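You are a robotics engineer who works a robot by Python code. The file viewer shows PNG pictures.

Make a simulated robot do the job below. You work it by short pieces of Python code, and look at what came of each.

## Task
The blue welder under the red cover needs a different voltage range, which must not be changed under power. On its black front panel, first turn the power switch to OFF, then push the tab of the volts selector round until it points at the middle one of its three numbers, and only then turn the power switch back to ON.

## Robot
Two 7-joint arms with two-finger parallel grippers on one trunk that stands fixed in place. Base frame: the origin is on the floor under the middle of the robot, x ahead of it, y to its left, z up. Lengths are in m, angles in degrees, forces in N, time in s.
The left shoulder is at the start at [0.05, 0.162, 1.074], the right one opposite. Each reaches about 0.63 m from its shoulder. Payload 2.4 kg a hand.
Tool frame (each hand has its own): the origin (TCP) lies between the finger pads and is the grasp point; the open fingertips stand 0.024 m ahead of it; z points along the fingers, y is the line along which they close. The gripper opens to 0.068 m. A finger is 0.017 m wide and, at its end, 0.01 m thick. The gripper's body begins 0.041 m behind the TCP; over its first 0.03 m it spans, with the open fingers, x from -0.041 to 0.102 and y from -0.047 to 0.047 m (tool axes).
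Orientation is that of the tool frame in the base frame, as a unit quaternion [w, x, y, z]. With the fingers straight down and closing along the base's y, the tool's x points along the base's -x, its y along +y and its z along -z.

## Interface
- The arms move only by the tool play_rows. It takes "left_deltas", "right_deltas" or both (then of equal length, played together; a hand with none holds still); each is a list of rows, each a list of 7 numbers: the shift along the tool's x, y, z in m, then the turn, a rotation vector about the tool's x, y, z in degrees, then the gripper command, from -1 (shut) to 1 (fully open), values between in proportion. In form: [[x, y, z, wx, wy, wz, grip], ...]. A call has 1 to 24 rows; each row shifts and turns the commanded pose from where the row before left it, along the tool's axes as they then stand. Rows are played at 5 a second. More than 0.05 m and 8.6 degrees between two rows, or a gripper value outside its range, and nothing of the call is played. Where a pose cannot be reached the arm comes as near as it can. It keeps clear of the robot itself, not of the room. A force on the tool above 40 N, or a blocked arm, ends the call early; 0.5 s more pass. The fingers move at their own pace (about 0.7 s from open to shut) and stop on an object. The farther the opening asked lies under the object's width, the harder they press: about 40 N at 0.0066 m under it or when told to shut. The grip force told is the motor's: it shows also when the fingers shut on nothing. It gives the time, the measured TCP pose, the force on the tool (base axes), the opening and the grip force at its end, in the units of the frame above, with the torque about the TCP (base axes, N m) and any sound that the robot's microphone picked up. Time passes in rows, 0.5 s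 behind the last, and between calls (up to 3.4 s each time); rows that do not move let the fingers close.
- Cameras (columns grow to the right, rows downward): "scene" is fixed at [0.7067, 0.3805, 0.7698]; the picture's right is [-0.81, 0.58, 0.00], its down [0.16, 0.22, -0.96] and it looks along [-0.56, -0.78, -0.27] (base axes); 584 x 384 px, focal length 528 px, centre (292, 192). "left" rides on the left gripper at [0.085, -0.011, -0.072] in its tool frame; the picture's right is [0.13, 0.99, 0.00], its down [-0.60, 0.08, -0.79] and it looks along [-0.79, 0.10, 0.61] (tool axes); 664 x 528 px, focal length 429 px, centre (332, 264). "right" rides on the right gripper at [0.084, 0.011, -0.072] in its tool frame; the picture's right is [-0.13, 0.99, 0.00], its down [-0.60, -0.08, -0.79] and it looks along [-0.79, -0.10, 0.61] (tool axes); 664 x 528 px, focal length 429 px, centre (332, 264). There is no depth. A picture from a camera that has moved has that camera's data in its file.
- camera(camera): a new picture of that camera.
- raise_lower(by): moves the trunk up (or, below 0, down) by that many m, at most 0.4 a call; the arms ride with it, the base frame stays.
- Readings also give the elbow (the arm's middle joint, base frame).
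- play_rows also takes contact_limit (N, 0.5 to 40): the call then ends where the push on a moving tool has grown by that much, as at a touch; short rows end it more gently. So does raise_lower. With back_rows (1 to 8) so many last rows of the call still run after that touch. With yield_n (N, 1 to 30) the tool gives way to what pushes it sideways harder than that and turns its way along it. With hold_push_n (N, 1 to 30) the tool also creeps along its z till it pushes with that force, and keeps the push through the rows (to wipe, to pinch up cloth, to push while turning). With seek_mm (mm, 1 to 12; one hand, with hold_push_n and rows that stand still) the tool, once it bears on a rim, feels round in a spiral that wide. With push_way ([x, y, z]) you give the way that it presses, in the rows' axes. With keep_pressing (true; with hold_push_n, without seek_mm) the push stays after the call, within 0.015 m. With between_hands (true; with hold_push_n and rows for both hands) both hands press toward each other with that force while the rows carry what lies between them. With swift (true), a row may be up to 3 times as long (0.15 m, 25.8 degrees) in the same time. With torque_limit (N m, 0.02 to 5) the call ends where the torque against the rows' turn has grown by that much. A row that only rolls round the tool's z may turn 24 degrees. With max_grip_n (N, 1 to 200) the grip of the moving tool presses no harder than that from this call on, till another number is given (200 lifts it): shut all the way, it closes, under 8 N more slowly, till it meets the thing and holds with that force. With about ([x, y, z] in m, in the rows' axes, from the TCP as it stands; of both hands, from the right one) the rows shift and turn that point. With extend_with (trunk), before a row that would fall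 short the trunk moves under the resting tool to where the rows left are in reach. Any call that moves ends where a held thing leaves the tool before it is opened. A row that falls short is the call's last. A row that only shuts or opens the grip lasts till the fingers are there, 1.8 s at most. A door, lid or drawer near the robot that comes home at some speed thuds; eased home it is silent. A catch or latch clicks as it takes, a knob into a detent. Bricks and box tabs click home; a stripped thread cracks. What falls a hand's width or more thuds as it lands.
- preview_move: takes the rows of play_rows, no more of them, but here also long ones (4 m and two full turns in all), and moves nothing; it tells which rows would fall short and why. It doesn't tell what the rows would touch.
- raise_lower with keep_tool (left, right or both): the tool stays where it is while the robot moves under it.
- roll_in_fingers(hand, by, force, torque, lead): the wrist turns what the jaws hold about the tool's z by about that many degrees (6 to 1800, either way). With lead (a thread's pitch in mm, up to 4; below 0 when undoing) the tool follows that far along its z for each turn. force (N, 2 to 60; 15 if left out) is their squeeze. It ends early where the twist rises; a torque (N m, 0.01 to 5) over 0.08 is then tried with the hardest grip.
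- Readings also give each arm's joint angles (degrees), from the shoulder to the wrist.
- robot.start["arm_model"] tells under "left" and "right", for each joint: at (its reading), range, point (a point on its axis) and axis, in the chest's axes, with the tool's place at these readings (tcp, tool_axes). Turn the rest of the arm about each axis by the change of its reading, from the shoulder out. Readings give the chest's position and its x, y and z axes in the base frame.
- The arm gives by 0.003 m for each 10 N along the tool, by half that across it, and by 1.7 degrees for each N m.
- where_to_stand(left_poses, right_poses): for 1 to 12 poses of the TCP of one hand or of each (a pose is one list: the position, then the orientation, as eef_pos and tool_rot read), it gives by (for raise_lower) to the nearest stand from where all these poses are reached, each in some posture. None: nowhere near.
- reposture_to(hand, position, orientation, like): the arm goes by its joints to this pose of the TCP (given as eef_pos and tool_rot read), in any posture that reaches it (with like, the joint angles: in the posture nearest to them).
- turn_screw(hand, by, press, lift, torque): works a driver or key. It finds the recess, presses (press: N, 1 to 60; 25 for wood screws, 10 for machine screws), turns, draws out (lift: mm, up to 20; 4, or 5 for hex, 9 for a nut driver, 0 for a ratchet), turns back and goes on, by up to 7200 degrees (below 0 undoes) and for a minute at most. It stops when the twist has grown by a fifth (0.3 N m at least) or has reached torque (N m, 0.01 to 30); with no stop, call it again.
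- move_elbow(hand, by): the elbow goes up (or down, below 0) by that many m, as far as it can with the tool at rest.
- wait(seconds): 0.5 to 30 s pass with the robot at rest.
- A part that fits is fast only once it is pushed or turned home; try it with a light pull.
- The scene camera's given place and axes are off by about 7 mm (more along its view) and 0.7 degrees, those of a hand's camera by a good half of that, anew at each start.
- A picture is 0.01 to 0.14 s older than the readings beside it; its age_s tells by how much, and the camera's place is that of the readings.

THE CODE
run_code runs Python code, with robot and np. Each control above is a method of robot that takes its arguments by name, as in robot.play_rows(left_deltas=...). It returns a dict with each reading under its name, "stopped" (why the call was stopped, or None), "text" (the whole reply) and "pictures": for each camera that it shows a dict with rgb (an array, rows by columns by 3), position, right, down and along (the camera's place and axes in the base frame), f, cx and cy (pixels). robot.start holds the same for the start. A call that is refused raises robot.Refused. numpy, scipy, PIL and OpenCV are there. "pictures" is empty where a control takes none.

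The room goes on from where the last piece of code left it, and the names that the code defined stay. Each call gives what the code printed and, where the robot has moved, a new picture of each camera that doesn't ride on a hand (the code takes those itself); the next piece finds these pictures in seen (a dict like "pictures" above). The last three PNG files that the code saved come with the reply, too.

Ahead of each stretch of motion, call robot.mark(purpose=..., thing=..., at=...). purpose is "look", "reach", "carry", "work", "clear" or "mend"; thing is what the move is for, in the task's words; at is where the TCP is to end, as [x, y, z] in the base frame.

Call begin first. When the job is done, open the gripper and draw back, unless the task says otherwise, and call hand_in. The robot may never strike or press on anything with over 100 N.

Request:
begin()

```text
The code runs in /workdir/runs/start0.
time_s: 0.0
left_eef_pos: [0.2265, 0.0035, 0.736]
left_tool_rot: [-0.001, -0.001, 1.0, 0.001]
left_wrist_force: [-0.7, 0.2, 0.4]
left_torque: [-0.02, -0.01, -0.01]
left_finger_gap: 0.0676
left_finger_force: 0.1
left_joint angles: [6.6, 0.6, -42.3, 115.1, 0.2, -114.4, 42.4]
left_elbow: [0.0683, 0.1458, 0.8357]
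right_eef_pos: [0.2121, -0.2482, 0.7354]
right_tool_rot: [0.0, 0.0, 1.0, 0.0]
right_wrist_force: [-0.1, 0.3, -0.2]
right_torque: [0.0, 0.03, 0.01]
right_finger_gap: 0.0679
right_finger_force: 0.1
right_joint angles: [-9.2, 68.1, -21.6, 127.9, 48.3, -75.9, 44.4]
right_elbow: [0.0475, -0.383, 0.9719]
trunk travel left (down, up): [-0.289, 0.56]
chest position: [0.0326, -0.0024, 1.077]
chest axes: [[0.9923, 0.0, -0.1236], [0.0002, 1.0, 0.0019], [0.1236, -0.0019, 0.9923]]
at 0 s; pictures: scene
```

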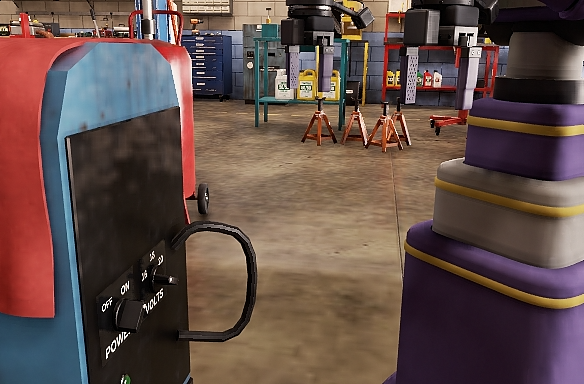

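```python
from PIL import Image
import json
print({k:(v if k not in('pictures','text','arm_model') else '...') for k,v in robot.start.items()})
print(robot.start['arm_model'])
P={}
for c in ['scene','left','right']:
    r=robot.camera(camera=c)
    p=r['pictures'][c]; P[c]=p
    print(c,{k:v for k,v in p.items() if k!='rgb'})
    im=Image.fromarray(p['rgb'])
    if c=='scene': im=im.crop((40,200,280,384)).resize((1200,920),Image.LANCZOS)
    im.save(c+'.png')
```

```text
{'stopped': None, 'text': '...', 'time_s': 0.0, 'left_eef_pos': [0.2265, 0.0035, 0.736], 'left_tool_rot': [-0.001, -0.001, 1.0, 0.001], 'left_wrist_force': [-0.7, 0.2, 0.4], 'left_torque': [-0.02, -0.01, -0.01], 'left_finger_gap': 0.0676, 'left_finger_force': 0.1, 'left_joint angles': [6.6, 0.6, -42.3, 115.1, 0.2, -114.4, 42.4], 'left_elbow': [0.0683, 0.1458, 0.8357], 'right_eef_pos': [0.2121, -0.2482, 0.7354], 'right_tool_rot': [0.0, 0.0, 1.0, 0.0], 'right_wrist_force': [-0.1, 0.3, -0.2], 'right_torque': [0.0, 0.03, 0.01], 'right_finger_gap': 0.0679, 'right_finger_force': 0.1, 'right_joint angles': [-9.2, 68.1, -21.6, 127.9, 48.3, -75.9, 44.4], 'right_elbow': [0.0475, -0.383, 0.9719], 'trunk travel left (down, up)': [-0.289, 0.56], 'chest position': [0.0326, -0.0024, 1.077], 'chest axes': [[0.9923, 0.0, -0.1236], [0.0002, 1.0, 0.0019], [0.1236, -0.0019, 0.9923]], 'pictures': '...', 'arm_model': '...'}
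{'left': {'at': [6.6, 0.57, -42.32, 115.12, 0.17, -114.39, 42.38], 'range': [[-66.0, 170.0], [-23.0, 147.0], [-147.0, 147.0], [2.0, 144.0], [-164.0, 164.0], [-115.0, 115.0], [-172.0, 172.0]], 'point': [[0.0169, 0.1032, -0.0002], [0.0169, 0.1643, -0.0003], [0.0254, 0.1649, -0.0715], [0.0644, 0.1486, -0.2357], [0.1188, 0.0979, -0.2233], [0.2112, 0.0059, -0.1489], [0.2181, 0.0058, -0.2035]], 'axis': [[-0.0002, -1.0, 0.0019], [0.993, 0.0, 0.1178], [-0.1178, -0.008, 0.993], [-0.6679, -0.7394, -0.0852], [-0.6154, 0.613, -0.4955], [-0.6692, -0.7385, -0.0826], [-0.1254, 0.0027, 0.9921]], 'slides': [False, False, False, False, False, False, False], 'tcp': [0.232, 0.0055, -0.3136], 'tool_axes': [[-0.9921, 0.0002, -0.1254], [0.0005, 1.0, -0.0026], [0.1254, -0.0027, -0.9921]]}, 'right': {'at': [-9.24, 68.12, -21.63, 127.85, 48.3, -75.85, 44.4], 'range': [[-66.0, 170.0], [-23.0, 147.0], [-147.0, 147.0], [2.0, 144.0], [-164.0, 164.0], [-115.0, 115.0], [-172.0, 172.0]], 'point': [[0.0169, -0.099, 0.0002], [0.0169, -0.1602, 0.0003], [0.0126, -0.2268, -0.0259], [0.0254, -0.3787, -0.1], [0.0888, -0.3479, -0.1265], [0.1967, -0.2462, -0.1502], [0.2036, -0.2464, -0.2048]], 'axis': [[-0.0002, -1.0, 0.0019], [-0.9875, 0.0005, 0.1577], [-0.059, -0.9286, -0.3663], [0.5, -0.3451, 0.7943], [0.7184, 0.6775, -0.1579], [0.6937, -0.7146, 0.0905], [0.1256, -0.0036, -0.9921]], 'slides': [False, False, False, False, False, False, False], 'tcp': [0.2175, -0.2468, -0.3149], 'tool_axes': [[-0.9921, 0.0002, -0.1256], [0.0006, 1.0, -0.0036], [0.1256, -0.0036, -0.9921]]}}
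scene {'position': array([0.7067, 0.3805, 0.7698]), 'right': array([-0.8122,  0.5833,  0.    ]), 'down': array([ 0.1554,  0.2164, -0.9639]), 'along': array([-0.5622, -0.7829, -0.2664]), 'f': 527.5, 'cx': 292.0, 'cy': 192.0, 'age_s': 0.065}
left {'position': array([ 0.1414, -0.0092,  0.8077]), 'right': array([-0.1285,  0.9917,  0.0017]), 'down': array([0.605 , 0.077 , 0.7925]), 'along': array([ 0.7858,  0.1029, -0.6099]), 'f': 428.7, 'cx': 332.0, 'cy': 264.0, 'age_s': 0.087}
right {'position': array([ 0.1271, -0.2384,  0.809 ]), 'right': array([ 0.1286,  0.9917, -0.0013]), 'down': array([ 0.6052, -0.0774,  0.7923]), 'along': array([ 0.7856, -0.1027, -0.6102]), 'f': 428.7, 'cx': 332.0, 'cy': 264.0, 'age_s': 0.075}
at 0 s; pictures: scene.png, left.png, right.png
```

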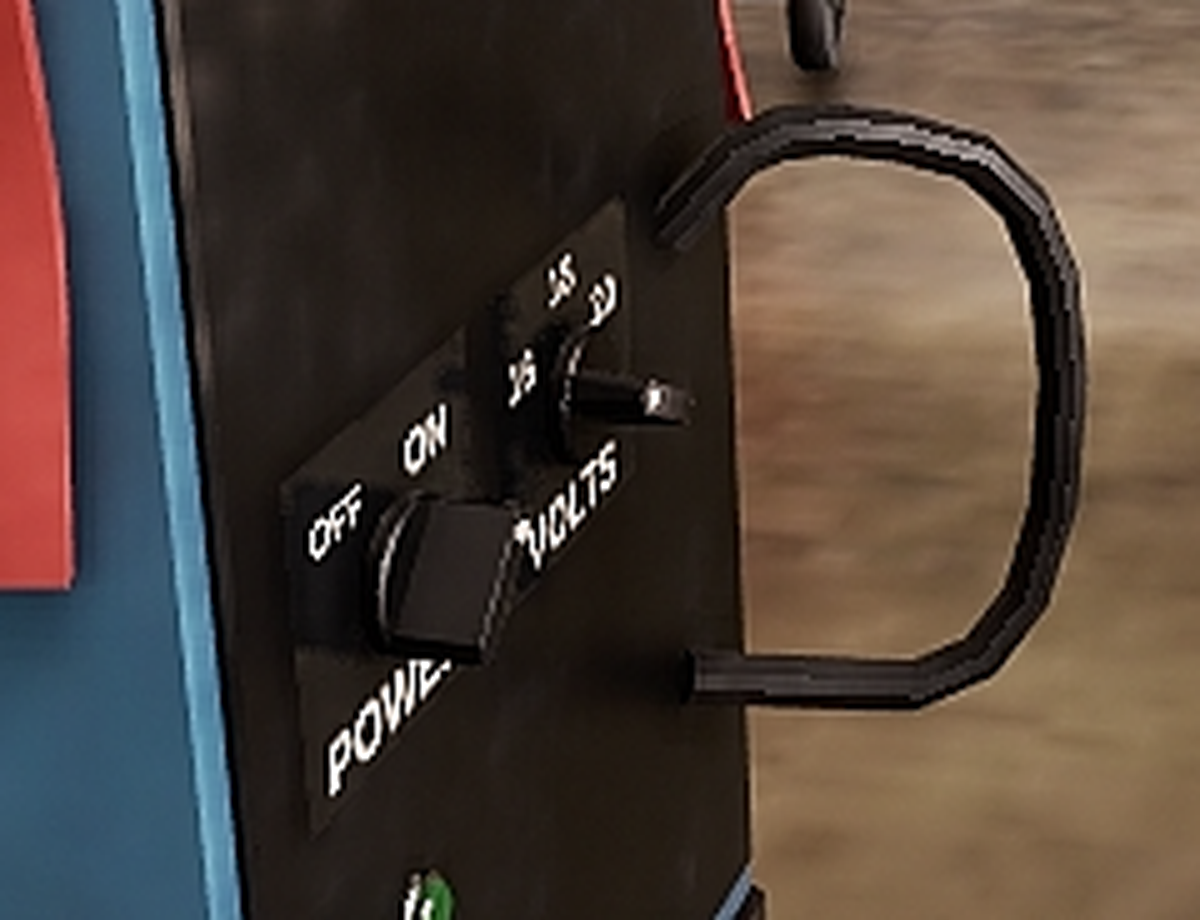

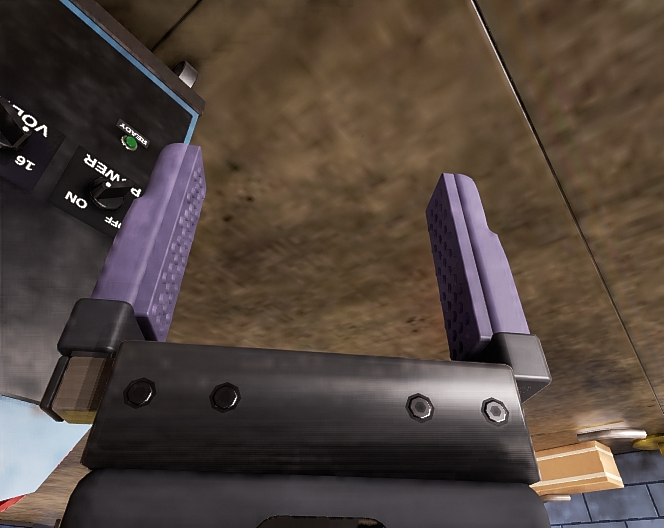

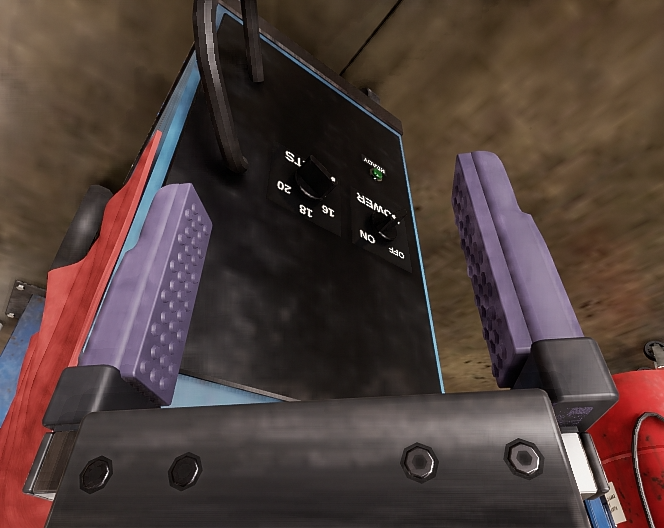

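```python
from PIL import ImageDraw
def crop(p,box,s,name,gamma=0.7,grid=10):
    a=(255*(p['rgb']/255.)**gamma).astype(np.uint8)
    im=Image.fromarray(a).crop(box); im=im.resize((im.width*s,im.height*s),Image.BICUBIC)
    d=ImageDraw.Draw(im)
    for x in range((box[0]//grid+1)*grid,box[2],grid):
        X=(x-box[0]+.5)*s; d.line([(X,0),(X,8)],fill='yellow'); d.text((X+2,8),str(x),fill='yellow')
    for y in range((box[1]//grid+1)*grid,box[3],grid):
        Y=(y-box[1]+.5)*s; d.line([(0,Y),(8,Y)],fill='yellow'); d.text((10,Y-4),str(y),fill='yellow')
    im.save(name)
crop(P['right'],(260,130,420,280),7,'r.png')
crop(P['left'],(0,90,160,240),7,'l.png')
crop(P['scene'],(85,235,205,384),7,'s.png')
```

```text
at 0 s; pictures: r.png, l.png, s.png
```

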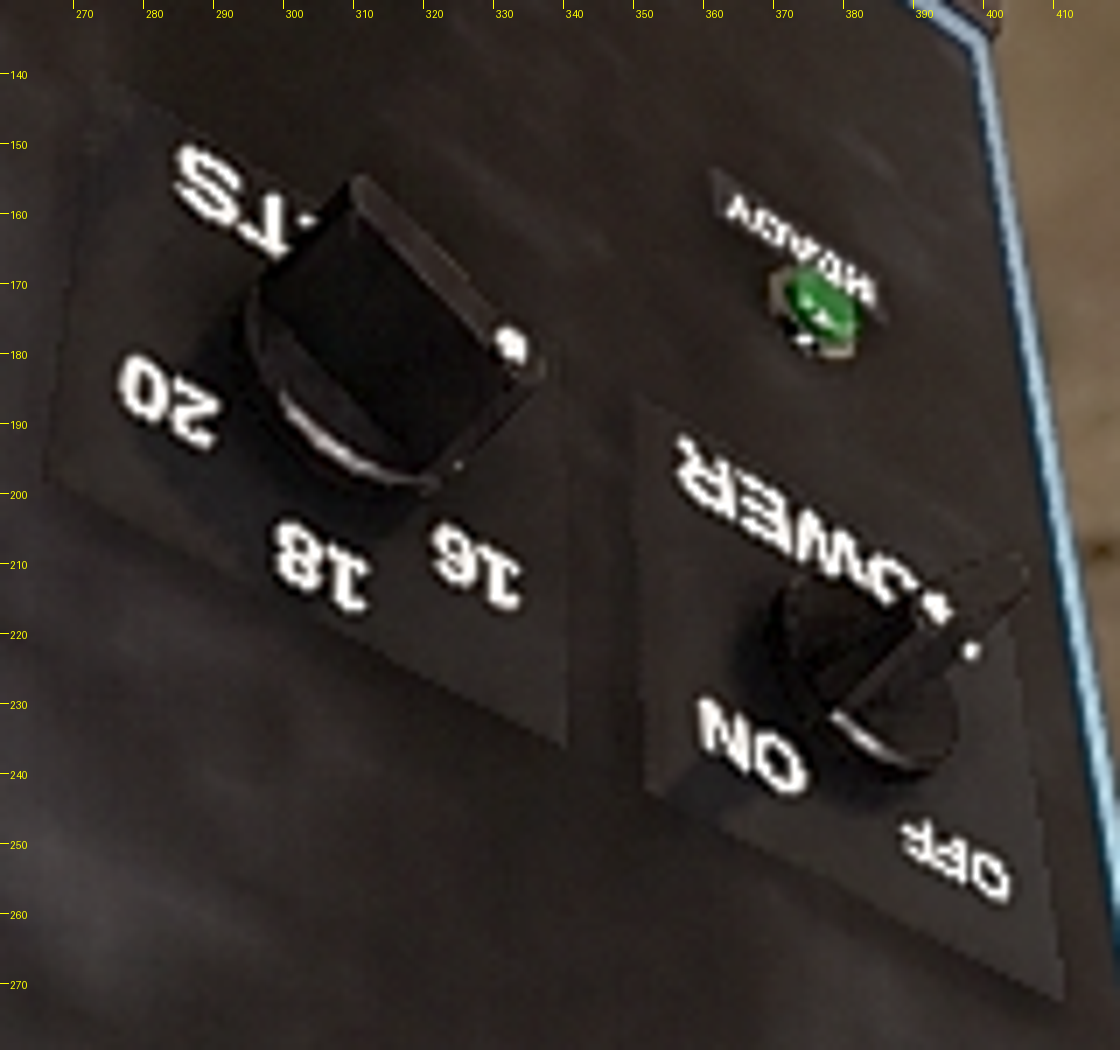

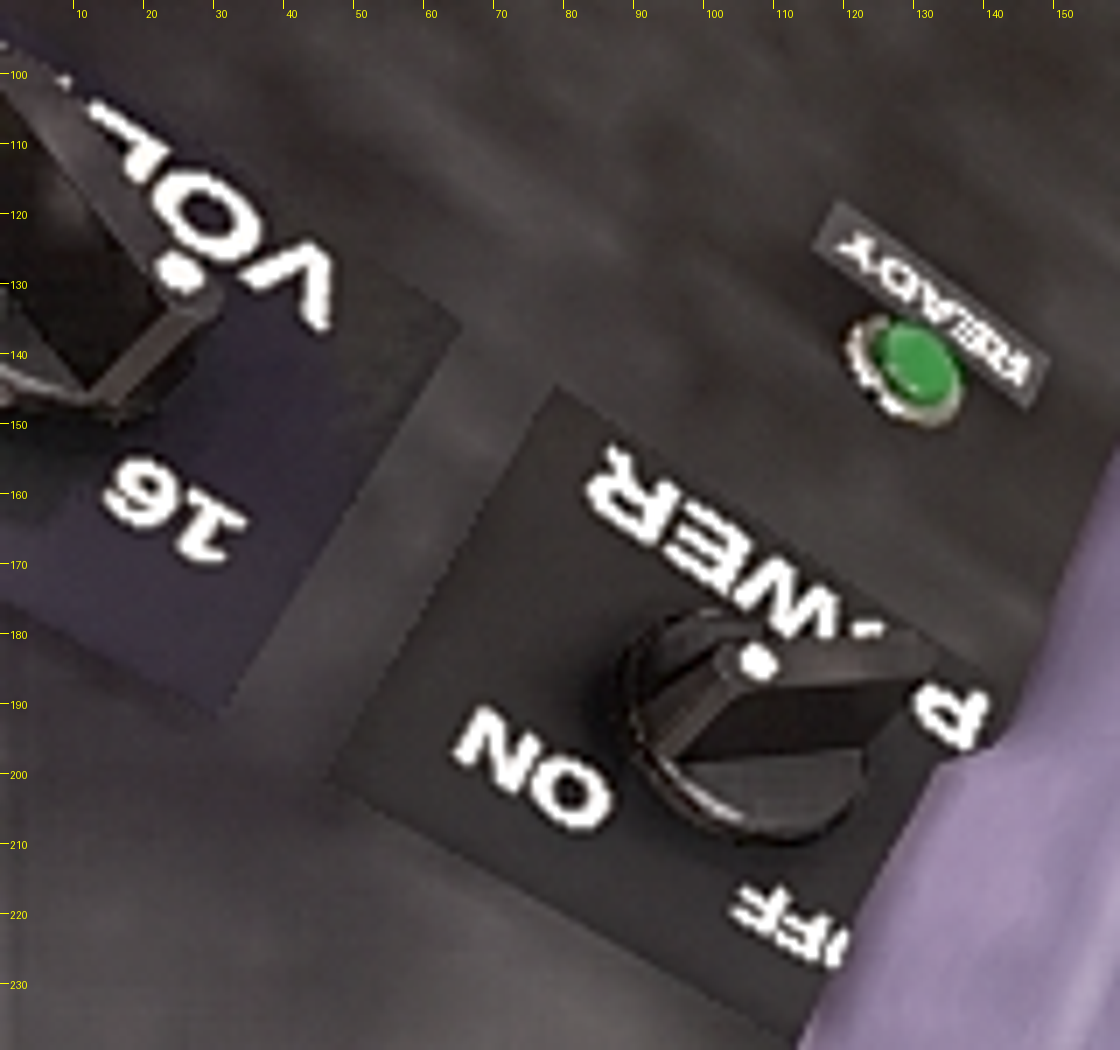

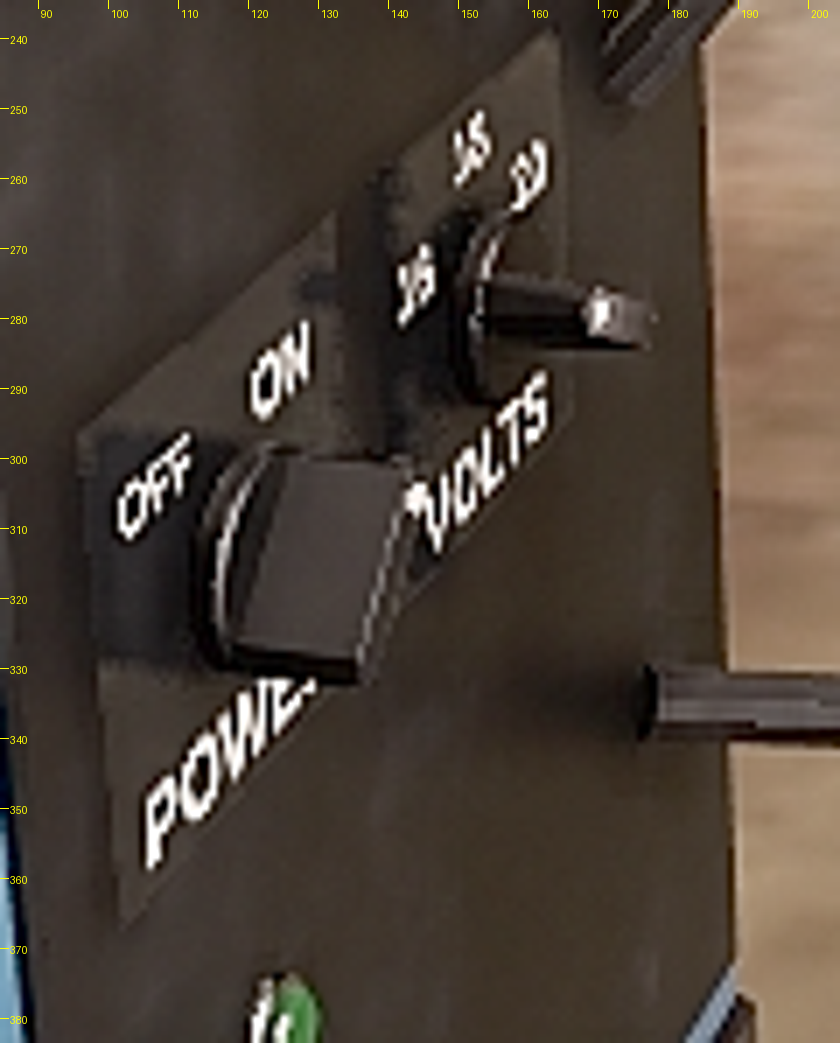

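```python
np.set_printoptions(precision=4,suppress=True)
def ray(p,u,v):
    d=p['along']+p['right']*(u-p['cx'])/p['f']+p['down']*(v-p['cy'])/p['f']
    return np.array(p['position']),d/np.linalg.norm(d)
def proj(p,X):
    d=np.array(X)-p['position']; z=d@p['along']
    return np.array([p['cx']+p['f']*(d@p['right'])/z,p['cy']+p['f']*(d@p['down'])/z])
def tri(rs):
    A=np.zeros((3,3));b=np.zeros(3)
    for o,d in rs:
        M=np.eye(3)-np.outer(d,d);A+=M;b+=M@o
    X=np.linalg.solve(A,b)
    return X,[round(float(np.linalg.norm(np.cross(X-o,d)))*1000,1) for o,d in rs]
box={'right':(260,130),'left':(0,90),'scene':(85,235)}
F={'pdot':{'right':(971,651),'left':(757,661),'scene':(415,497)},
'vdot':{'right':(511,344),'left':(180,272),'scene':(599,313)},
'ON':{'right':(752,747),'left':(533,768),'scene':(281,372)},
'OFF':{'right':(957,860),'scene':(154,487)},
'16':{'right':(476,567),'left':(175,510),'scene':(416,284)},
'18':{'right':(321,567),'scene':(471,150)},
'20':{'right':(169,401),'scene':(529,177)},
'green':{'right':(822,305),'left':(920,362)},
'pTL':{'right':(1063,1000),'scene':(77,433)},
'pTR':{'right':(645,790),'left':(328,778),'scene':(335,210)},
'pBR':{'right':(636,397),'left':(556,384)},
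'vTL':{'right':(567,747),'left':(222,716)},
'vTR':{'right':(45,480),'scene':(556,25)},
}
Fp={k:{c:(box[c][0]+x/7,box[c][1]+y/7) for c,(x,y) in v.items()} for k,v in F.items()}
X={}
for k,v in Fp.items():
    X[k],e=tri([ray(P[c],*uv) for c,uv in v.items()])
    s=''
    if 'left' in v and 'scene' in v: s=tri([ray(P[c],*v[c]) for c in('left','right')])
    print(k,X[k],e,s)
```

```text
pdot [ 0.5035 -0.2123  0.4537] [8.4, 11.7, 5.0] (array([ 0.4892, -0.2083,  0.4646]), [9.0, 9.0])
vdot [ 0.4403 -0.2802  0.4447] [2.9, 7.5, 5.8] (array([ 0.4378, -0.2781,  0.4439]), [4.8, 4.8])
ON [ 0.5152 -0.2486  0.4656] [4.2, 8.3, 5.1] (array([ 0.5095, -0.2459,  0.4677]), [5.9, 5.9])
OFF [ 0.5518 -0.2127  0.471 ] [1.4, 1.4] 
16 [ 0.475 -0.29   0.457] [3.6, 7.9, 5.0] (array([ 0.4728, -0.2884,  0.4561]), [5.6, 5.6])
18 [ 0.4571 -0.3108  0.4776] [0.8, 0.8] 
20 [ 0.4369 -0.332   0.4592] [1.2, 1.2] 
green [ 0.5269 -0.2266  0.3375] [5.6, 5.6] 
pTL [ 0.5674 -0.1961  0.4924] [1.5, 1.5] 
pTR [ 0.4979 -0.2652  0.4876] [4.2, 8.3, 4.7] (array([ 0.4947, -0.2634,  0.4876]), [6.1, 6.1])
pBR [ 0.4943 -0.2624  0.3943] [6.2, 6.2] 
vTL [ 0.4851 -0.275   0.4858] [5.8, 5.8] 
vTR [ 0.4239 -0.3454  0.4874] [0.4, 0.4]
at 0 s; pictures: none, as the robot has not moved
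```

```python
from scipy.optimize import least_squares
from scipy.spatial.transform import Rotation as Rot
Fp['pdot']['right']=(260+935/7,130+607/7)
def adj(p,d):
    R=Rot.from_rotvec(d[3:]).as_matrix()
    q=dict(p);q['position']=p['position']+d[:3]
    for k in('right','down','along'):q[k]=R@p[k]
    return q
cams=['scene','left','right'];sig={'scene':(.005,.5),'left':(.003,.3),'right':(.003,.3)}
keys=list(Fp)
def res(x):
    r=[]
    C={c:adj(P[c],x[6*i:6*i+6]) for i,c in enumerate(cams)}
    for i,c in enumerate(cams):
        r+=list(x[6*i:6*i+3]/sig[c][0])+list(x[6*i+3:6*i+6]/np.radians(sig[c][1]))
    for j,k in enumerate(keys):
        for c,uv in Fp[k].items(): r+=list((proj(C[c],x[18+3*j:21+3*j])-uv)/0.7)
    return np.array(r)
s=least_squares(res,np.r_[np.zeros(18),np.concatenate([X[k] for k in keys])])
print(s.cost)
for i,c in enumerate(cams):print(c,s.x[6*i:6*i+3],np.degrees(s.x[6*i+3:6*i+6]))
X={k:s.x[18+3*j:21+3*j] for j,k in enumerate(keys)}
C0={c:adj(P[c],s.x[6*i:6*i+6]) for i,c in enumerate(cams)}
for k in keys:print(k,X[k])
pl=np.array([X[k] for k in keys if k not in('pdot','vdot','green')])
c0=pl.mean(0);n=np.linalg.svd(pl-c0)[2][2];n*=np.sign(-n[0]);print(c0,n,(pl-c0)@n)
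for k in('pdot','vdot','green'):print(k,(X[k]-c0)@n)
```

```text
7.426183686076321
scene [-0.0032  0.0032 -0.0012] [0.1056 0.3575 0.0032]
left [ 0.001  -0.0005  0.0041] [-0.2096 -0.3353  0.0326]
right [ 0.0001 -0.0007 -0.0037] [ 0.0438  0.1664 -0.2333]
pdot [ 0.4998 -0.2164  0.4513]
vdot [ 0.4377 -0.2799  0.4467]
ON [ 0.5125 -0.2489  0.4672]
OFF [ 0.5464 -0.2144  0.4683]
16 [ 0.4723 -0.2899  0.4589]
18 [ 0.4515 -0.3112  0.4761]
20 [ 0.4313 -0.332   0.4579]
green [ 0.5283 -0.2291  0.3387]
pTL [ 0.562  -0.1981  0.4895]
pTR [ 0.4952 -0.2654  0.4892]
pBR [ 0.495  -0.2647  0.396 ]
vTL [ 0.486  -0.2772  0.4871]
vTR [ 0.4185 -0.3453  0.4864]
[ 0.4871 -0.2747  0.4676] [-0.7161  0.6979  0.0148] [-0.0002 -0.0004 -0.0001  0.0001 -0.0002  0.0002  0.001   0.0002 -0.0007
  0.0001]
pdot 0.03129700201453624
vdot 0.03145688306082138
green 0.00035477159807984437
at 0 s; pictures: none, as the robot has not moved
```

```python
import cv2
n=np.array([n[0],n[1],0]);n/=np.linalg.norm(n)
up=np.array([0,0,1.]); rt=np.cross(-n,up)  # right as seen facing the panel
print(n,rt)
def rect(p,h,name,u0=-0.13,u1=0.15,v0=-0.11,v1=0.06,s=4000,org=None,N=None,gamma=0.6):
    org=c0 if org is None else org; N=n if N is None else N
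    r_=np.cross(-N,up);r_/=np.linalg.norm(r_);u_=np.cross(N,r_)
    us=np.arange(u0,u1,1/s);vs=np.arange(v1,v0,-1/s)
    U,V=np.meshgrid(us,vs)
    W=org+h*N+U[...,None]*r_+V[...,None]*u_-p['position']
    z=W@p['along'];mx=p['cx']+p['f']*(W@p['right'])/z-.5;my=p['cy']+p['f']*(W@p['down'])/z-.5
    a=cv2.remap(p['rgb'],mx.astype('f4'),my.astype('f4'),cv2.INTER_CUBIC)
    a=(255*(a/255.)**gamma).astype(np.uint8)
    im=Image.fromarray(a);d=ImageDraw.Draw(im)
    for u in np.arange(np.ceil(u0*100),u1*100):
        x=(u/100-u0)*s;d.line([(x,0),(x,8)],fill='yellow');d.text((x+2,8),str(int(u*10)),fill='yellow')
    for v in np.arange(np.ceil(v0*100),v1*100):
        y=(v1-v/100)*s;d.line([(0,y),(8,y)],fill='yellow');d.text((10,y-4),str(int(v*10)),fill='yellow')
    if name: im.save(name)
    return im
rect(C0['right'],0,'r.png');rect(C0['left'],0,'l.png');rect(C0['scene'],0,'s.png')
for k in keys:print(k,np.round(1000*np.array([(X[k]-c0)@rt,(X[k]-c0)@up,(X[k]-c0)@n]),1))
```

```text
[-0.7161  0.698   0.    ] [-0.698  -0.7161  0.    ]
pdot [-50.6 -16.4  31.5]
vdot [ 38.2 -20.9  31.8]
ON [-36.2  -0.5  -0.2]
OFF [-84.6   0.6  -0.4]
16 [21.2 -8.8 -0. ]
18 [50.9  8.4 -0. ]
20 [79.9 -9.8 -0.1]
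green [ -61.4 -129.     2.3]
pTL [-107.2   21.9   -0.2]
pTR [-12.4  21.6   0.7]
pBR [-12.7 -71.7   1.3]
vTL [ 2.6 19.4 -1. ]
vTR [98.4 18.7 -0.2]
at 0 s; pictures: r.png, l.png, s.png
```

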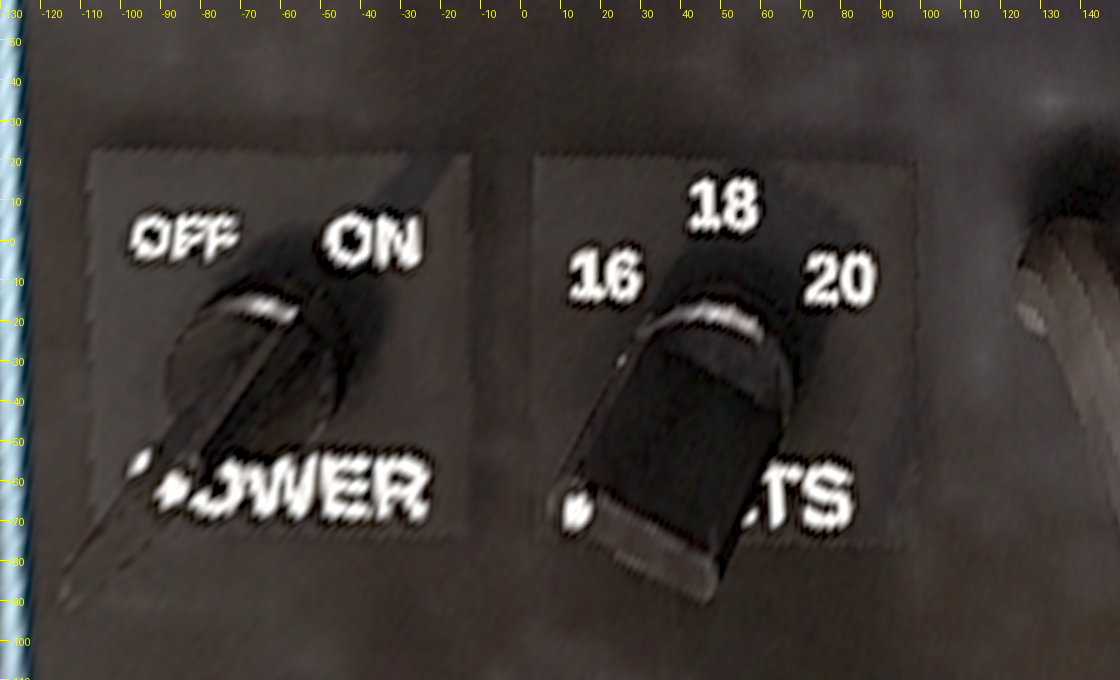

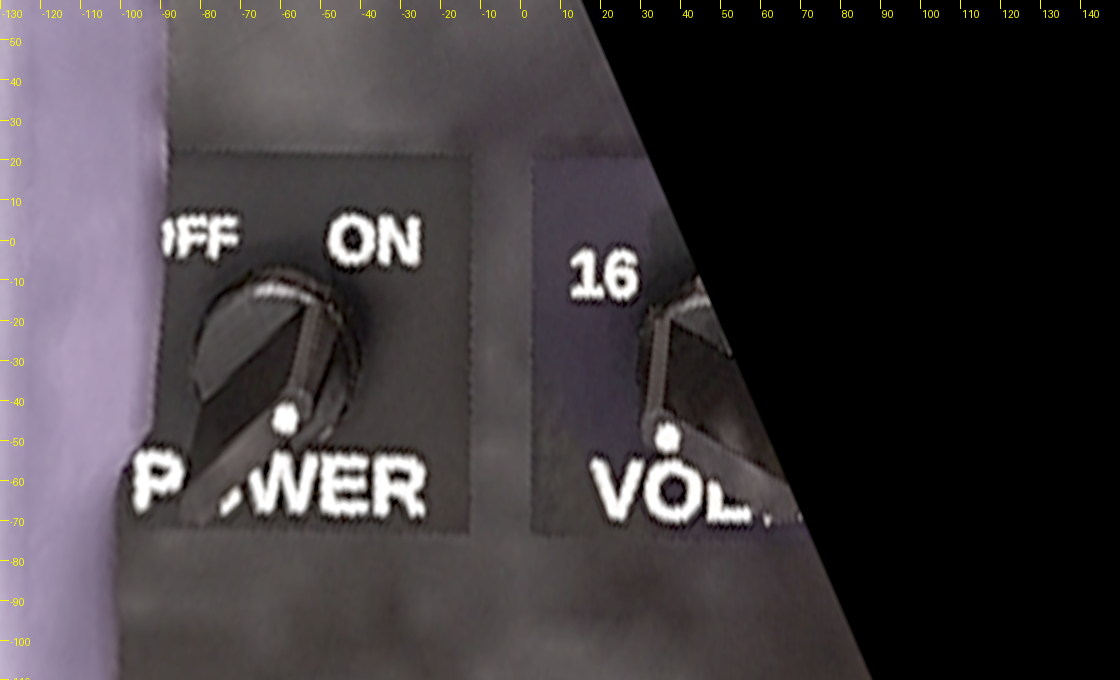

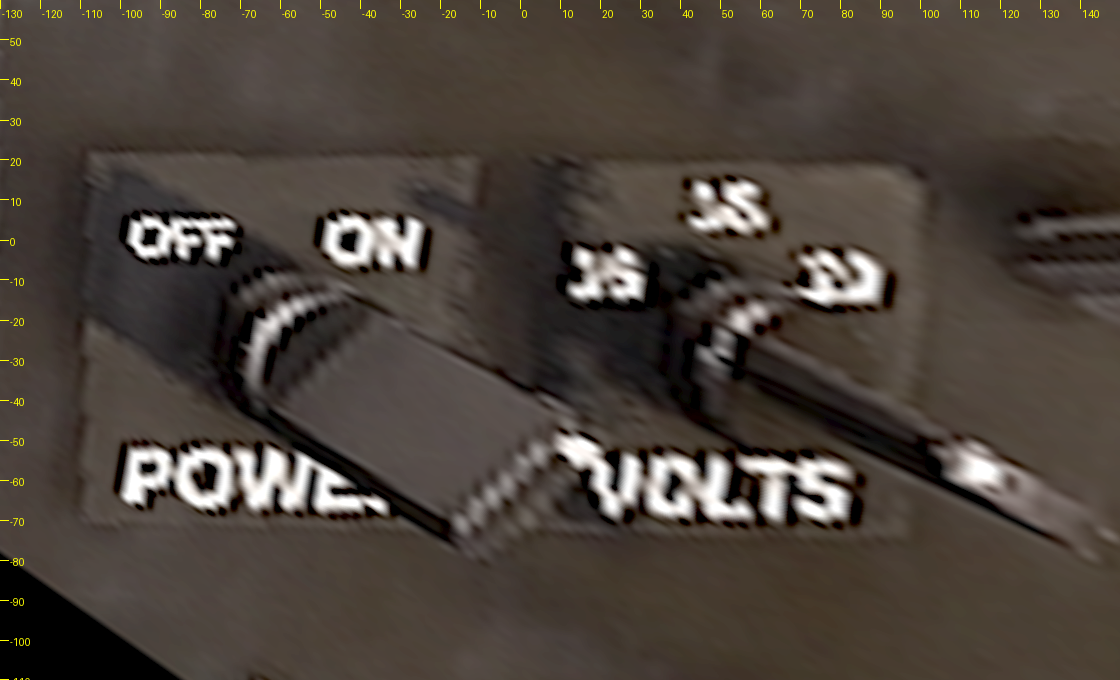

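```python
def uvh(Xp): d=np.array(Xp)-c0; return np.array([d@rt,d@up,d@n])
def W(u,v,h): return c0+u*rt+v*up+h*n
# loop: scene centreline vs right centreline
sc=[(173,246),(188,228),(210,226),(235,231),(247,243),(253,262),(252,295),(245,320),(225,336),(200,336),(178,335)]
rc=[(240,167),(228,145),(217,110),(208,70),(204,30),(206,0)]
rc2=[(257,80),(252,40),(248,0)]
def dens(l): return np.concatenate([np.linspace(a,b,30) for a,b in zip(l[:-1],l[1:])])
RC=np.r_[dens(rc),dens(rc2)]
for p_ in sc:
    best=min(((tri([ray(C0['scene'],*p_),ray(C0['right'],*q)])) for q in RC),key=lambda t:t[1][0])
    o,d=ray(C0['scene'],*p_); t=(0.137-uvh(o)[0])/(d@rt)
    print(p_,best[0],uvh(best[0]),best[1],'| on u=.137',uvh(o+t*d))
def Rt(a,tilt=0,yaw=0):
    # a: direction of tool x, clockwise from up as seen facing the panel
    z=-n; x=np.cos(np.radians(a))*up+np.sin(np.radians(a))*rt
    R=np.c_[x,np.cross(z,x),z]
    return R
def quat(R): q=Rot.from_matrix(R).as_quat(); return [float(q[3]),*map(float,q[:3])]
def Rq(q): return Rot.from_quat([*q[1:],q[0]]).as_matrix()
PK=(-0.0603,-0.025);VK=(0.0507,-0.0265)
for base in (0,180):
  poses=[list(map(float,W(*PK,h)))+quat(Rt(base+a)) for a in(-45,0,45) for h in(0.036,0.08)]+[list(map(float,W(*VK,h)))+quat(Rt(base+a)) for a in(-30,0,30) for h in(0.036,0.08)]
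  for hand in('left','right'):
    r=robot.where_to_stand(**{hand+'_poses':poses}); print(base,hand,r['text'])
```

```text
(173, 246) [ 0.395  -0.3697  0.4608] [ 0.1323 -0.0068 -0.0003] [0.1, 0.1] | on u=.137 [ 0.137  -0.0088 -0.0021]
(188, 228) [ 0.3725 -0.3587  0.4899] [0.1402 0.0222 0.0234] [0.0, 0.0] | on u=.137 [0.137  0.0234 0.0246]
(210, 226) [ 0.3319 -0.3625  0.4843] [0.1712 0.0167 0.0498] [0.2, 0.2] | on u=.137 [0.137  0.0288 0.0609]
(235, 231) [ 0.2858 -0.3617  0.4665] [ 0.2028 -0.0011  0.0835] [0.2, 0.2] | on u=.137 [0.137  0.0229 0.1012]
(247, 243) [ 0.2632 -0.3603  0.4402] [ 0.2176 -0.0275  0.1006] [0.0, 0.0] | on u=.137 [0.137  0.004  0.1202]
(253, 262) [ 0.2708 -0.3288  0.4174] [ 0.1897 -0.0502  0.1172] [0.1, 0.1] | on u=.137 [ 0.137  -0.0275  0.1294]
(252, 295) [ 0.2773 -0.3355  0.3584] [ 0.19   -0.1093  0.1078] [7.3, 7.3] | on u=.137 [ 0.137 -0.085  0.127]
(245, 320) [ 0.2907 -0.3437  0.3125] [ 0.1864 -0.1552  0.0925] [10.5, 10.5] | on u=.137 [ 0.137  -0.1309  0.1146]
(225, 336) [ 0.3119 -0.3595  0.2759] [ 0.183  -0.1918  0.0662] [0.0, 0.0] | on u=.137 [ 0.137  -0.1636  0.0798]
(200, 336) [ 0.331  -0.4217  0.2522] [ 0.2142 -0.2154  0.0092] [0.0, 0.0] | on u=.137 [ 0.137  -0.1677  0.0364]
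(178, 335) [ 0.3694 -0.4325  0.2622] [ 0.1951 -0.2054 -0.0258] [0.1, 0.1] | on u=.137 [ 0.137  -0.1695 -0.0023]
0 left by: None
0 right by: None
180 left by: None
180 right by: None
at 0 s; pictures: scene
```

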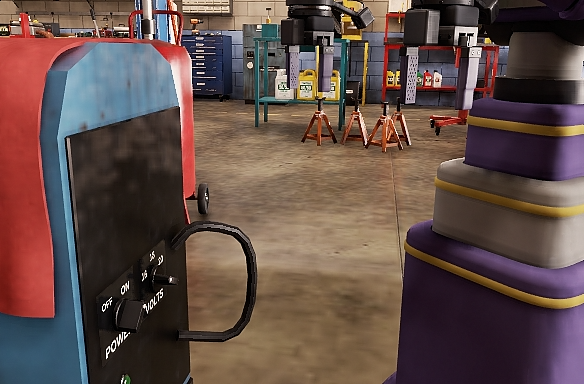

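```python
def Rt(a,tilt=0,yaw=0):
    z=-n; x=np.cos(np.radians(a))*up+np.sin(np.radians(a))*rt
    R=np.c_[x,np.cross(z,x),z]
    # tilt>0: fingers point downward; yaw>0: about base z
    return Rot.from_rotvec(np.radians(yaw)*up).as_matrix()@Rot.from_rotvec(-np.radians(tilt)*rt).as_matrix()@R
print(Rt(0,20)[:,2])
def pose(p,R): return list(map(float,p))+quat(R)
for hand in('left','right'):
  for nm,K in(('P',PK),('V',VK)):
    for tilt in(0,15,30):
      out=[]
      for a in(-45,0,45,135,180,225):
        r=robot.where_to_stand(**{hand+'_poses':[pose(W(*K,0.036),Rt(a,tilt))]}); out.append(r.get('by'))
      print(hand,nm,tilt,out)
print(r)
```

```text
[ 0.6729 -0.6559 -0.342 ]
left P 0 [None, None, None, None, None, None]
left P 15 [None, None, None, None, None, None]
left P 30 [None, None, None, None, None, None]
left V 0 [None, None, None, None, None, None]
left V 15 [None, None, None, None, None, None]
left V 30 [None, None, None, None, None, None]
right P 0 [None, None, None, None, None, None]
right P 15 [None, None, None, None, None, None]
right P 30 [None, None, None, None, None, None]
right V 0 [None, None, None, None, None, None]
right V 15 [None, None, None, None, None, None]
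right V 30 [-0.2, -0.2, -0.2, -0.2, -0.2, -0.2]
{'stopped': None, 'text': 'by: -0.2', 'by': -0.2, 'pictures': {}}
at 0 s; pictures: scene
```

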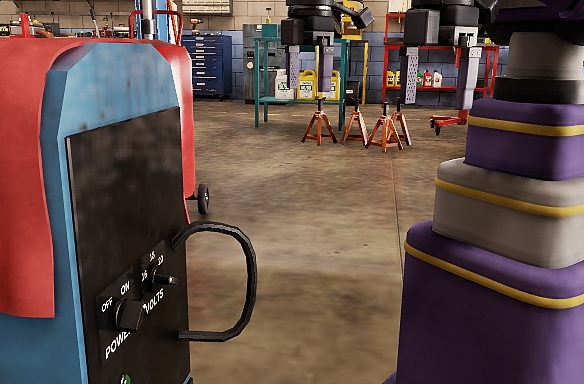

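```python
st=robot.start
def cur(r,h): return np.array(r[h+'_eef_pos']),Rq(r[h+'_tool_rot'])
def row(p0,R0,p1,R1,g): return [*map(float,R0.T@(p1-p0)),*map(float,np.degrees(Rot.from_matrix(R0.T@R1).as_rotvec())),float(g)]
for hand in('right','left'):
  p0,R0=cur(st,hand)
  for K in(PK,VK):
    for tilt in(0,20):
      r=robot.preview_move(**{hand+'_deltas':[row(p0,R0,W(*K,0.036),Rt(180,tilt),1)]})
      print(hand,K,tilt,r['text'])
# probe of lowest stand: fingers straight down
for x in(0.05,0.2,0.35,0.45):
  print(x,[(z,robot.where_to_stand(right_poses=[[x,-0.35,z,0,0,1,0]])['by']) for z in(0.2,0.25,0.3,0.35,0.4,0.45,0.5,0.55,0.6)])
```

```text
right (-0.0603, -0.025) 0 right hand would fall short: row 1 (row 1: the arm is stretched; short by 0.177 m and 42.0 degrees; no clear posture reaches the last pose from here; with extend_with the robot looks for a place from which the rows are in reach)
right (-0.0603, -0.025) 20 right hand would fall short: row 1 (row 1: the arm is stretched; short by 0.165 m and 32.0 degrees; the last pose is in reach with the trunk moved by -0.25 m; with extend_with the robot looks for a place from which the rows are in reach)
right (0.0507, -0.0265) 0 right hand would fall short: row 1 (row 1: the arm is stretched; short by 0.142 m and 38.0 degrees; the last pose is in reach with the trunk moved by -0.25 m; with extend_with the robot looks for a place from which the rows are in reach)
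right (0.0507, -0.0265) 20 right hand would fall short: row 1 (row 1: the arm is stretched; short by 0.13 m and 28.0 degrees; the last pose is in reach with the trunk moved by -0.25 m; with extend_with the robot looks for a place from which the rows are in reach)
left (-0.0603, -0.025) 0 left hand would fall short: row 1 (row 1: the arm is stretched; short by 0.237 m and 51.0 degrees; no clear posture reaches the last pose from here; with extend_with the robot looks for a place from which the rows are in reach)
left (-0.0603, -0.025) 20 left hand would fall short: row 1 (row 1: the arm would meet the robot's body; short by 0.248 m and 45.0 degrees; no clear posture reaches the last pose from here; with extend_with the robot looks for a place from which the rows are in reach)
left (0.0507, -0.0265) 0 left hand would fall short: row 1 (row 1: the arm is stretched; short by 0.249 m and 53.0 degrees; no clear posture reaches the last pose from here; with extend_with the robot looks for a place from which the rows are in reach)
left (0.0507, -0.0265) 20 left hand would fall short: row 1 (row 1: the arm would meet the robot's body; short by 0.253 m and 45.0 degrees; no clear posture reaches the last pose from here; with extend_with the robot looks for a place from which the rows are in reach)
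0.05 [(0.2, None), (0.25, None), (0.3, None), (0.35, -0.2), (0.4, -0.2), (0.45, -0.2), (0.5, -0.1), (0.55, -0.1), (0.6, 0.0)]
0.2 [(0.2, None), (0.25, None), (0.3, None), (0.35, -0.2), (0.4, -0.2), (0.45, -0.2), (0.5, -0.2), (0.55, -0.1), (0.6, -0.1)]
0.35 [(0.2, None), (0.25, None), (0.3, None), (0.35, None), (0.4, None), (0.45, -0.2), (0.5, -0.2), (0.55, -0.2), (0.6, -0.2)]
0.45 [(0.2, None), (0.25, None), (0.3, None), (0.35, None), (0.4, None), (0.45, None), (0.5, None), (0.55, -0.2), (0.6, -0.2)]
at 0 s; pictures: scene
```

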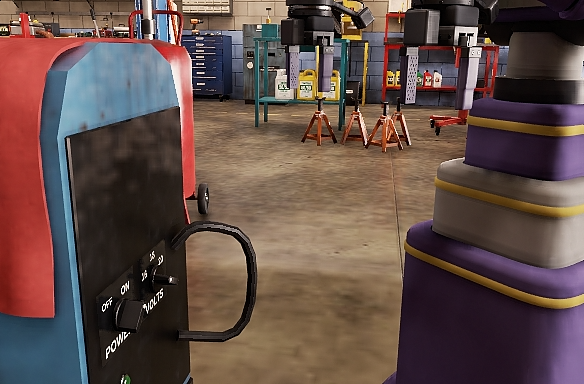

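```python
AM=st['arm_model']
def fk(hand,q,cp,ca,pts=False):
    m=AM[hand];R=np.eye(3);t=np.zeros(3);J=[]
    for i in range(7):
        a=np.array(m['axis'][i]);a/=np.linalg.norm(a);p=np.array(m['point'][i])
        J.append(R@p+t)
        Ri=Rot.from_rotvec(a*np.radians(q[i]-m['at'][i])).as_matrix()
        t=t+R@(p-Ri@p);R=R@Ri
    Cm=np.array(ca).T
    p=cp+Cm@(R@np.array(m['tcp'])+t);Rr=Cm@R@np.array(m['tool_axes']).T
    if pts: return p,Rr,[cp+Cm@j for j in J]
    return p,Rr
cp=np.array(st['chest position']);ca=st['chest axes']
q0=np.array(st['right_joint angles'])
print(fk('right',q0,cp,ca,True))
lo,hi=np.array(AM['right']['range']).T
def ik(p,R,qi,cp,ca,w=0.0003):
    def f(q):
        a,B=fk('right',q,cp,ca)
        return np.r_[(a-p)*100,Rot.from_matrix(R.T@B).as_rotvec()*20,w*(q-qi)]
    s=least_squares(f,np.clip(qi,lo+1,hi-1),bounds=(lo,hi));e=f(s.x)
    return s.x,np.linalg.norm(e[:3])*10,np.degrees(np.linalg.norm(e[3:6])/20)
cl=cp+[0,0,-0.289]
for K in(PK,VK):
  for tilt in(0,5,10,15,20):
    q,e1,e2=ik(W(*K,0.036),Rt(180,tilt),q0,cl,ca)
    print(K,tilt,q.round(0),round(e1,1),round(e2,1))
# probe where the shoulder is at -0.25
p0,R0=cur(st,'right')
for tilt in(4,8,12,16):
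    r=robot.preview_move(right_deltas=[row(p0,R0,W(*PK,0.036),Rt(180,tilt),1)]);print(tilt,r['text'][60:220])
    print(ik(W(*PK,0.036),Rt(180,tilt),q0,cp+[0,0,-0.25],ca))
```

```text
(array([ 0.2097, -0.2484,  0.7375]), array([[-1.    ,  0.    ,  0.0029],
       [ 0.0001,  1.    , -0.0015],
       [-0.0029, -0.0016, -1.    ]]), [array([ 0.0494, -0.1014,  1.0749]), array([ 0.0494, -0.1626,  1.0749]), array([ 0.0419, -0.2291,  1.0493]), array([ 0.0454, -0.3809,  0.9738]), array([ 0.1051, -0.35  ,  0.9399]), array([ 0.2093, -0.2482,  0.9035]), array([ 0.2094, -0.2483,  0.8484])])
(-0.0603, -0.025) 0 [ 48.  -3. -51.  13. -70. -66. 133.] 14.3 3.0
(-0.0603, -0.025) 5 [ 50.  -3. -62.  13. -55. -64. 131.] 8.1 1.7
(-0.0603, -0.025) 10 [ 51.  -3. -67.  13. -45. -63. 128.] 2.2 0.4
(-0.0603, -0.025) 15 [ 50.   5. -70.  29. -34. -67. 119.] 0.0 0.0
(-0.0603, -0.025) 20 [ 48.   8. -62.  39. -33. -67. 111.] 0.0 0.0
(0.0507, -0.0265) 0 [ 33.  26. -65.  56. -54. -80. 127.] 0.0 0.0
(0.0507, -0.0265) 5 [ 30.  28. -59.  63. -52. -77. 121.] 0.0 0.0
(0.0507, -0.0265) 10 [ 27.  29. -54.  69. -49. -74. 115.] 0.0 0.0
(0.0507, -0.0265) 15 [ 25.  30. -49.  74. -45. -72. 108.] 0.0 0.0
(0.0507, -0.0265) 20 [ 24.  30. -44.  78. -40. -70. 102.] 0.0 0.0
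4 hed; short by 0.174 m and 40.0 degrees; no clear posture reaches the last pose from here; with extend_with the robot looks for a place from which the rows are i
(array([ 44.5116,  -3.701 , -36.7064,  13.0064, -81.878 , -58.9326,
       133.4238]), np.float64(27.843413165975978), np.float64(5.627641079088438))
8 hed; short by 0.17 m and 37.0 degrees; the last pose is in reach with the trunk moved by -0.25 m; with extend_with the robot looks for a place from which the ro
(array([ 45.4045,  -3.7743, -36.9011,  13.0079, -77.9437, -57.0304,
       131.0485]), np.float64(23.033092996124523), np.float64(4.533448279976067))
12 hed; short by 0.169 m and 36.0 degrees; the last pose is in reach with the trunk moved by -0.25 m; with extend_with the robot looks for a place from which the r
(array([ 47.4178,  -2.7157, -50.8505,  13.0017, -60.3012, -56.6709,
       129.1019]), np.float64(18.421786419553225), np.float64(3.522603313470752))
16 hed; short by 0.166 m and 33.0 degrees; the last pose is in reach with the trunk moved by -0.25 m; with extend_with the robot looks for a place from which the r
(array([ 48.2928,  -2.8155, -49.2161,  13.0122, -57.5046, -54.6426,
       126.0088]), np.float64(14.04988405235392), np.float64(2.604470286240297))
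at 0 s; pictures: scene
```

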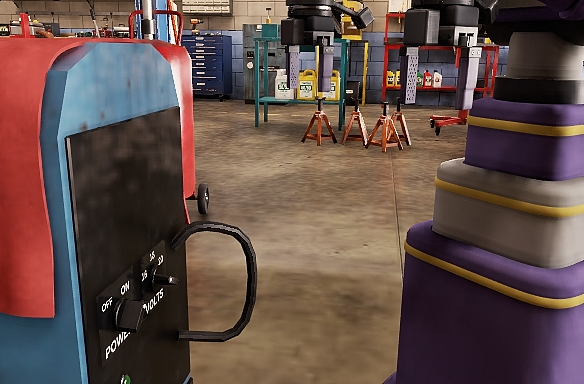

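```python
im=Image.fromarray(P['right']['rgb']).crop((150,0,350,200)).resize((1000,1000),Image.BICUBIC);d=ImageDraw.Draw(im)
for u,col in((0.125,'cyan'),(0.137,'yellow'),(0.15,'lime'),(0.18,'red')):
    for p_ in sc:
        o,dd=ray(C0['scene'],*p_); t=(u-uvh(o)[0])/(dd@rt); x,y=proj(C0['right'],o+t*dd)
        x=(x-150)*5;y*=5;d.ellipse([x-4,y-4,x+4,y+4],fill=col)
im.save('r.png')
for a in(-45,0,45,135,180,225):
    print(a,ik(W(*PK,0.036),Rt(a),np.array([50,5,-70,29,-34,-67,-50+a]),cl+[0.04,0,0],ca))
```

```text
-45 (array([ 44.7902,   4.5542, -78.2628,  28.9197, -44.3319, -79.9415,
       -93.0543]), np.float64(6.2620892413125e-05), np.float64(8.631047143248128e-06))
0 (array([ 44.7958,   4.5334, -78.265 ,  28.8795, -44.3311, -79.9278,
       -48.0413]), np.float64(6.184057854573101e-05), np.float64(8.639413873699609e-06))
45 (array([ 44.7993,   4.5273, -78.2649,  28.8715, -44.3298, -79.9243,
        -3.042 ]), np.float64(6.168634701719084e-05), np.float64(8.639355692332402e-06))
135 (array([ 44.7946,   4.563 , -78.2589,  28.949 , -44.3289, -79.9492,
        86.925 ]), np.float64(6.31826794524875e-05), np.float64(8.623210014941688e-06))
180 (array([ 44.7891,   4.5838, -78.2567,  28.989 , -44.3297, -79.9629,
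       131.9122]), np.float64(6.39535147596554e-05), np.float64(8.62154272930252e-06))
225 (array([ 36.2176,  -0.9183, -35.9613,  29.0732, -84.8743, -70.0373,
       172.    ]), np.float64(0.03021606474820223), np.float64(0.007635688438133855))
at 0 s; pictures: r.png
```

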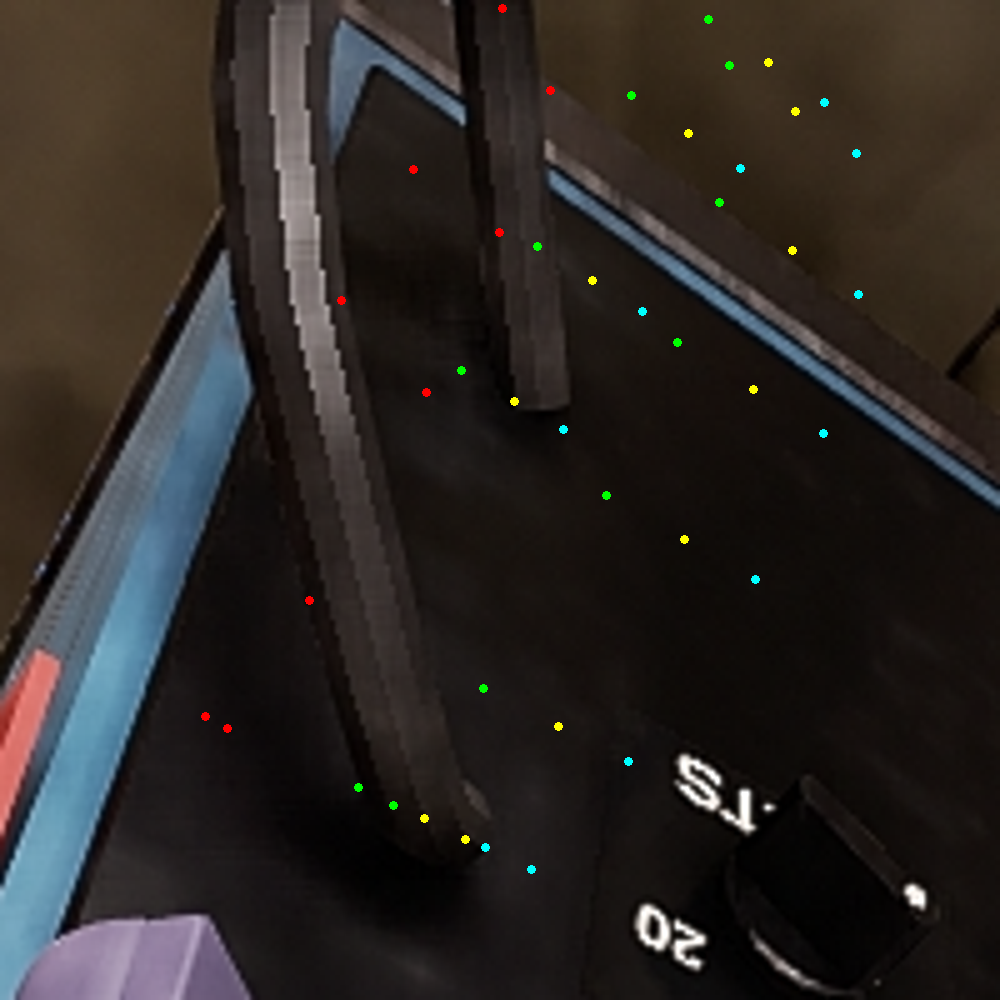

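```python
def show(r):
    print(r['text'])
robot.mark(purpose='reach',thing='power switch',at=[0.212,-0.248,0.45])
r=robot.raise_lower(by=-0.285);show(r);last=r
for c in('left','right'):
    p=robot.camera(camera=c)['pictures'][c];P[c+'1']=p;Image.fromarray(p['rgb']).save(c+'.png')
```

```text
time_s: 3.2
left_eef_pos: [0.2265, 0.0027, 0.5176]
left_tool_rot: [0.002, -0.001, 1.0, 0.001]
left_wrist_force: [0.0, -0.7, -0.2]
left_torque: [-0.02, -0.03, 0.03]
left_finger_gap: 0.0676
left_finger_force: 0.1
left_joint angles: [7.1, 0.9, -45.5, 123.4, -7.9, -114.8, 41.7]
left_elbow: [0.0681, 0.1468, 0.6131]
left hand out of reach, approached as far as the arm can: row 1 (row 1: the arm would meet the robot's body; short by 0.066 m and 0.0 degrees)
right_eef_pos: [0.2112, -0.2488, 0.5173]
right_tool_rot: [-0.002, -0.001, 1.0, 0.0]
right_wrist_force: [1.0, 0.1, -0.1]
right_torque: [-0.01, 0.02, -0.04]
right_finger_gap: 0.0679
right_finger_force: 0.0
right_joint angles: [-18.5, 77.0, -13.7, 135.9, 42.9, -66.5, 53.4]
right_elbow: [0.0774, -0.3929, 0.7905]
trunk travel left (down, up): [-0.07, 0.779]
chest position: [0.079, -0.0024, 0.8585]
chest axes: [[0.9514, 0.0006, -0.3078], [0.0, 1.0, 0.002], [0.3078, -0.0019, 0.9514]]
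at 3 s; pictures: scene, left.png, right.png
```

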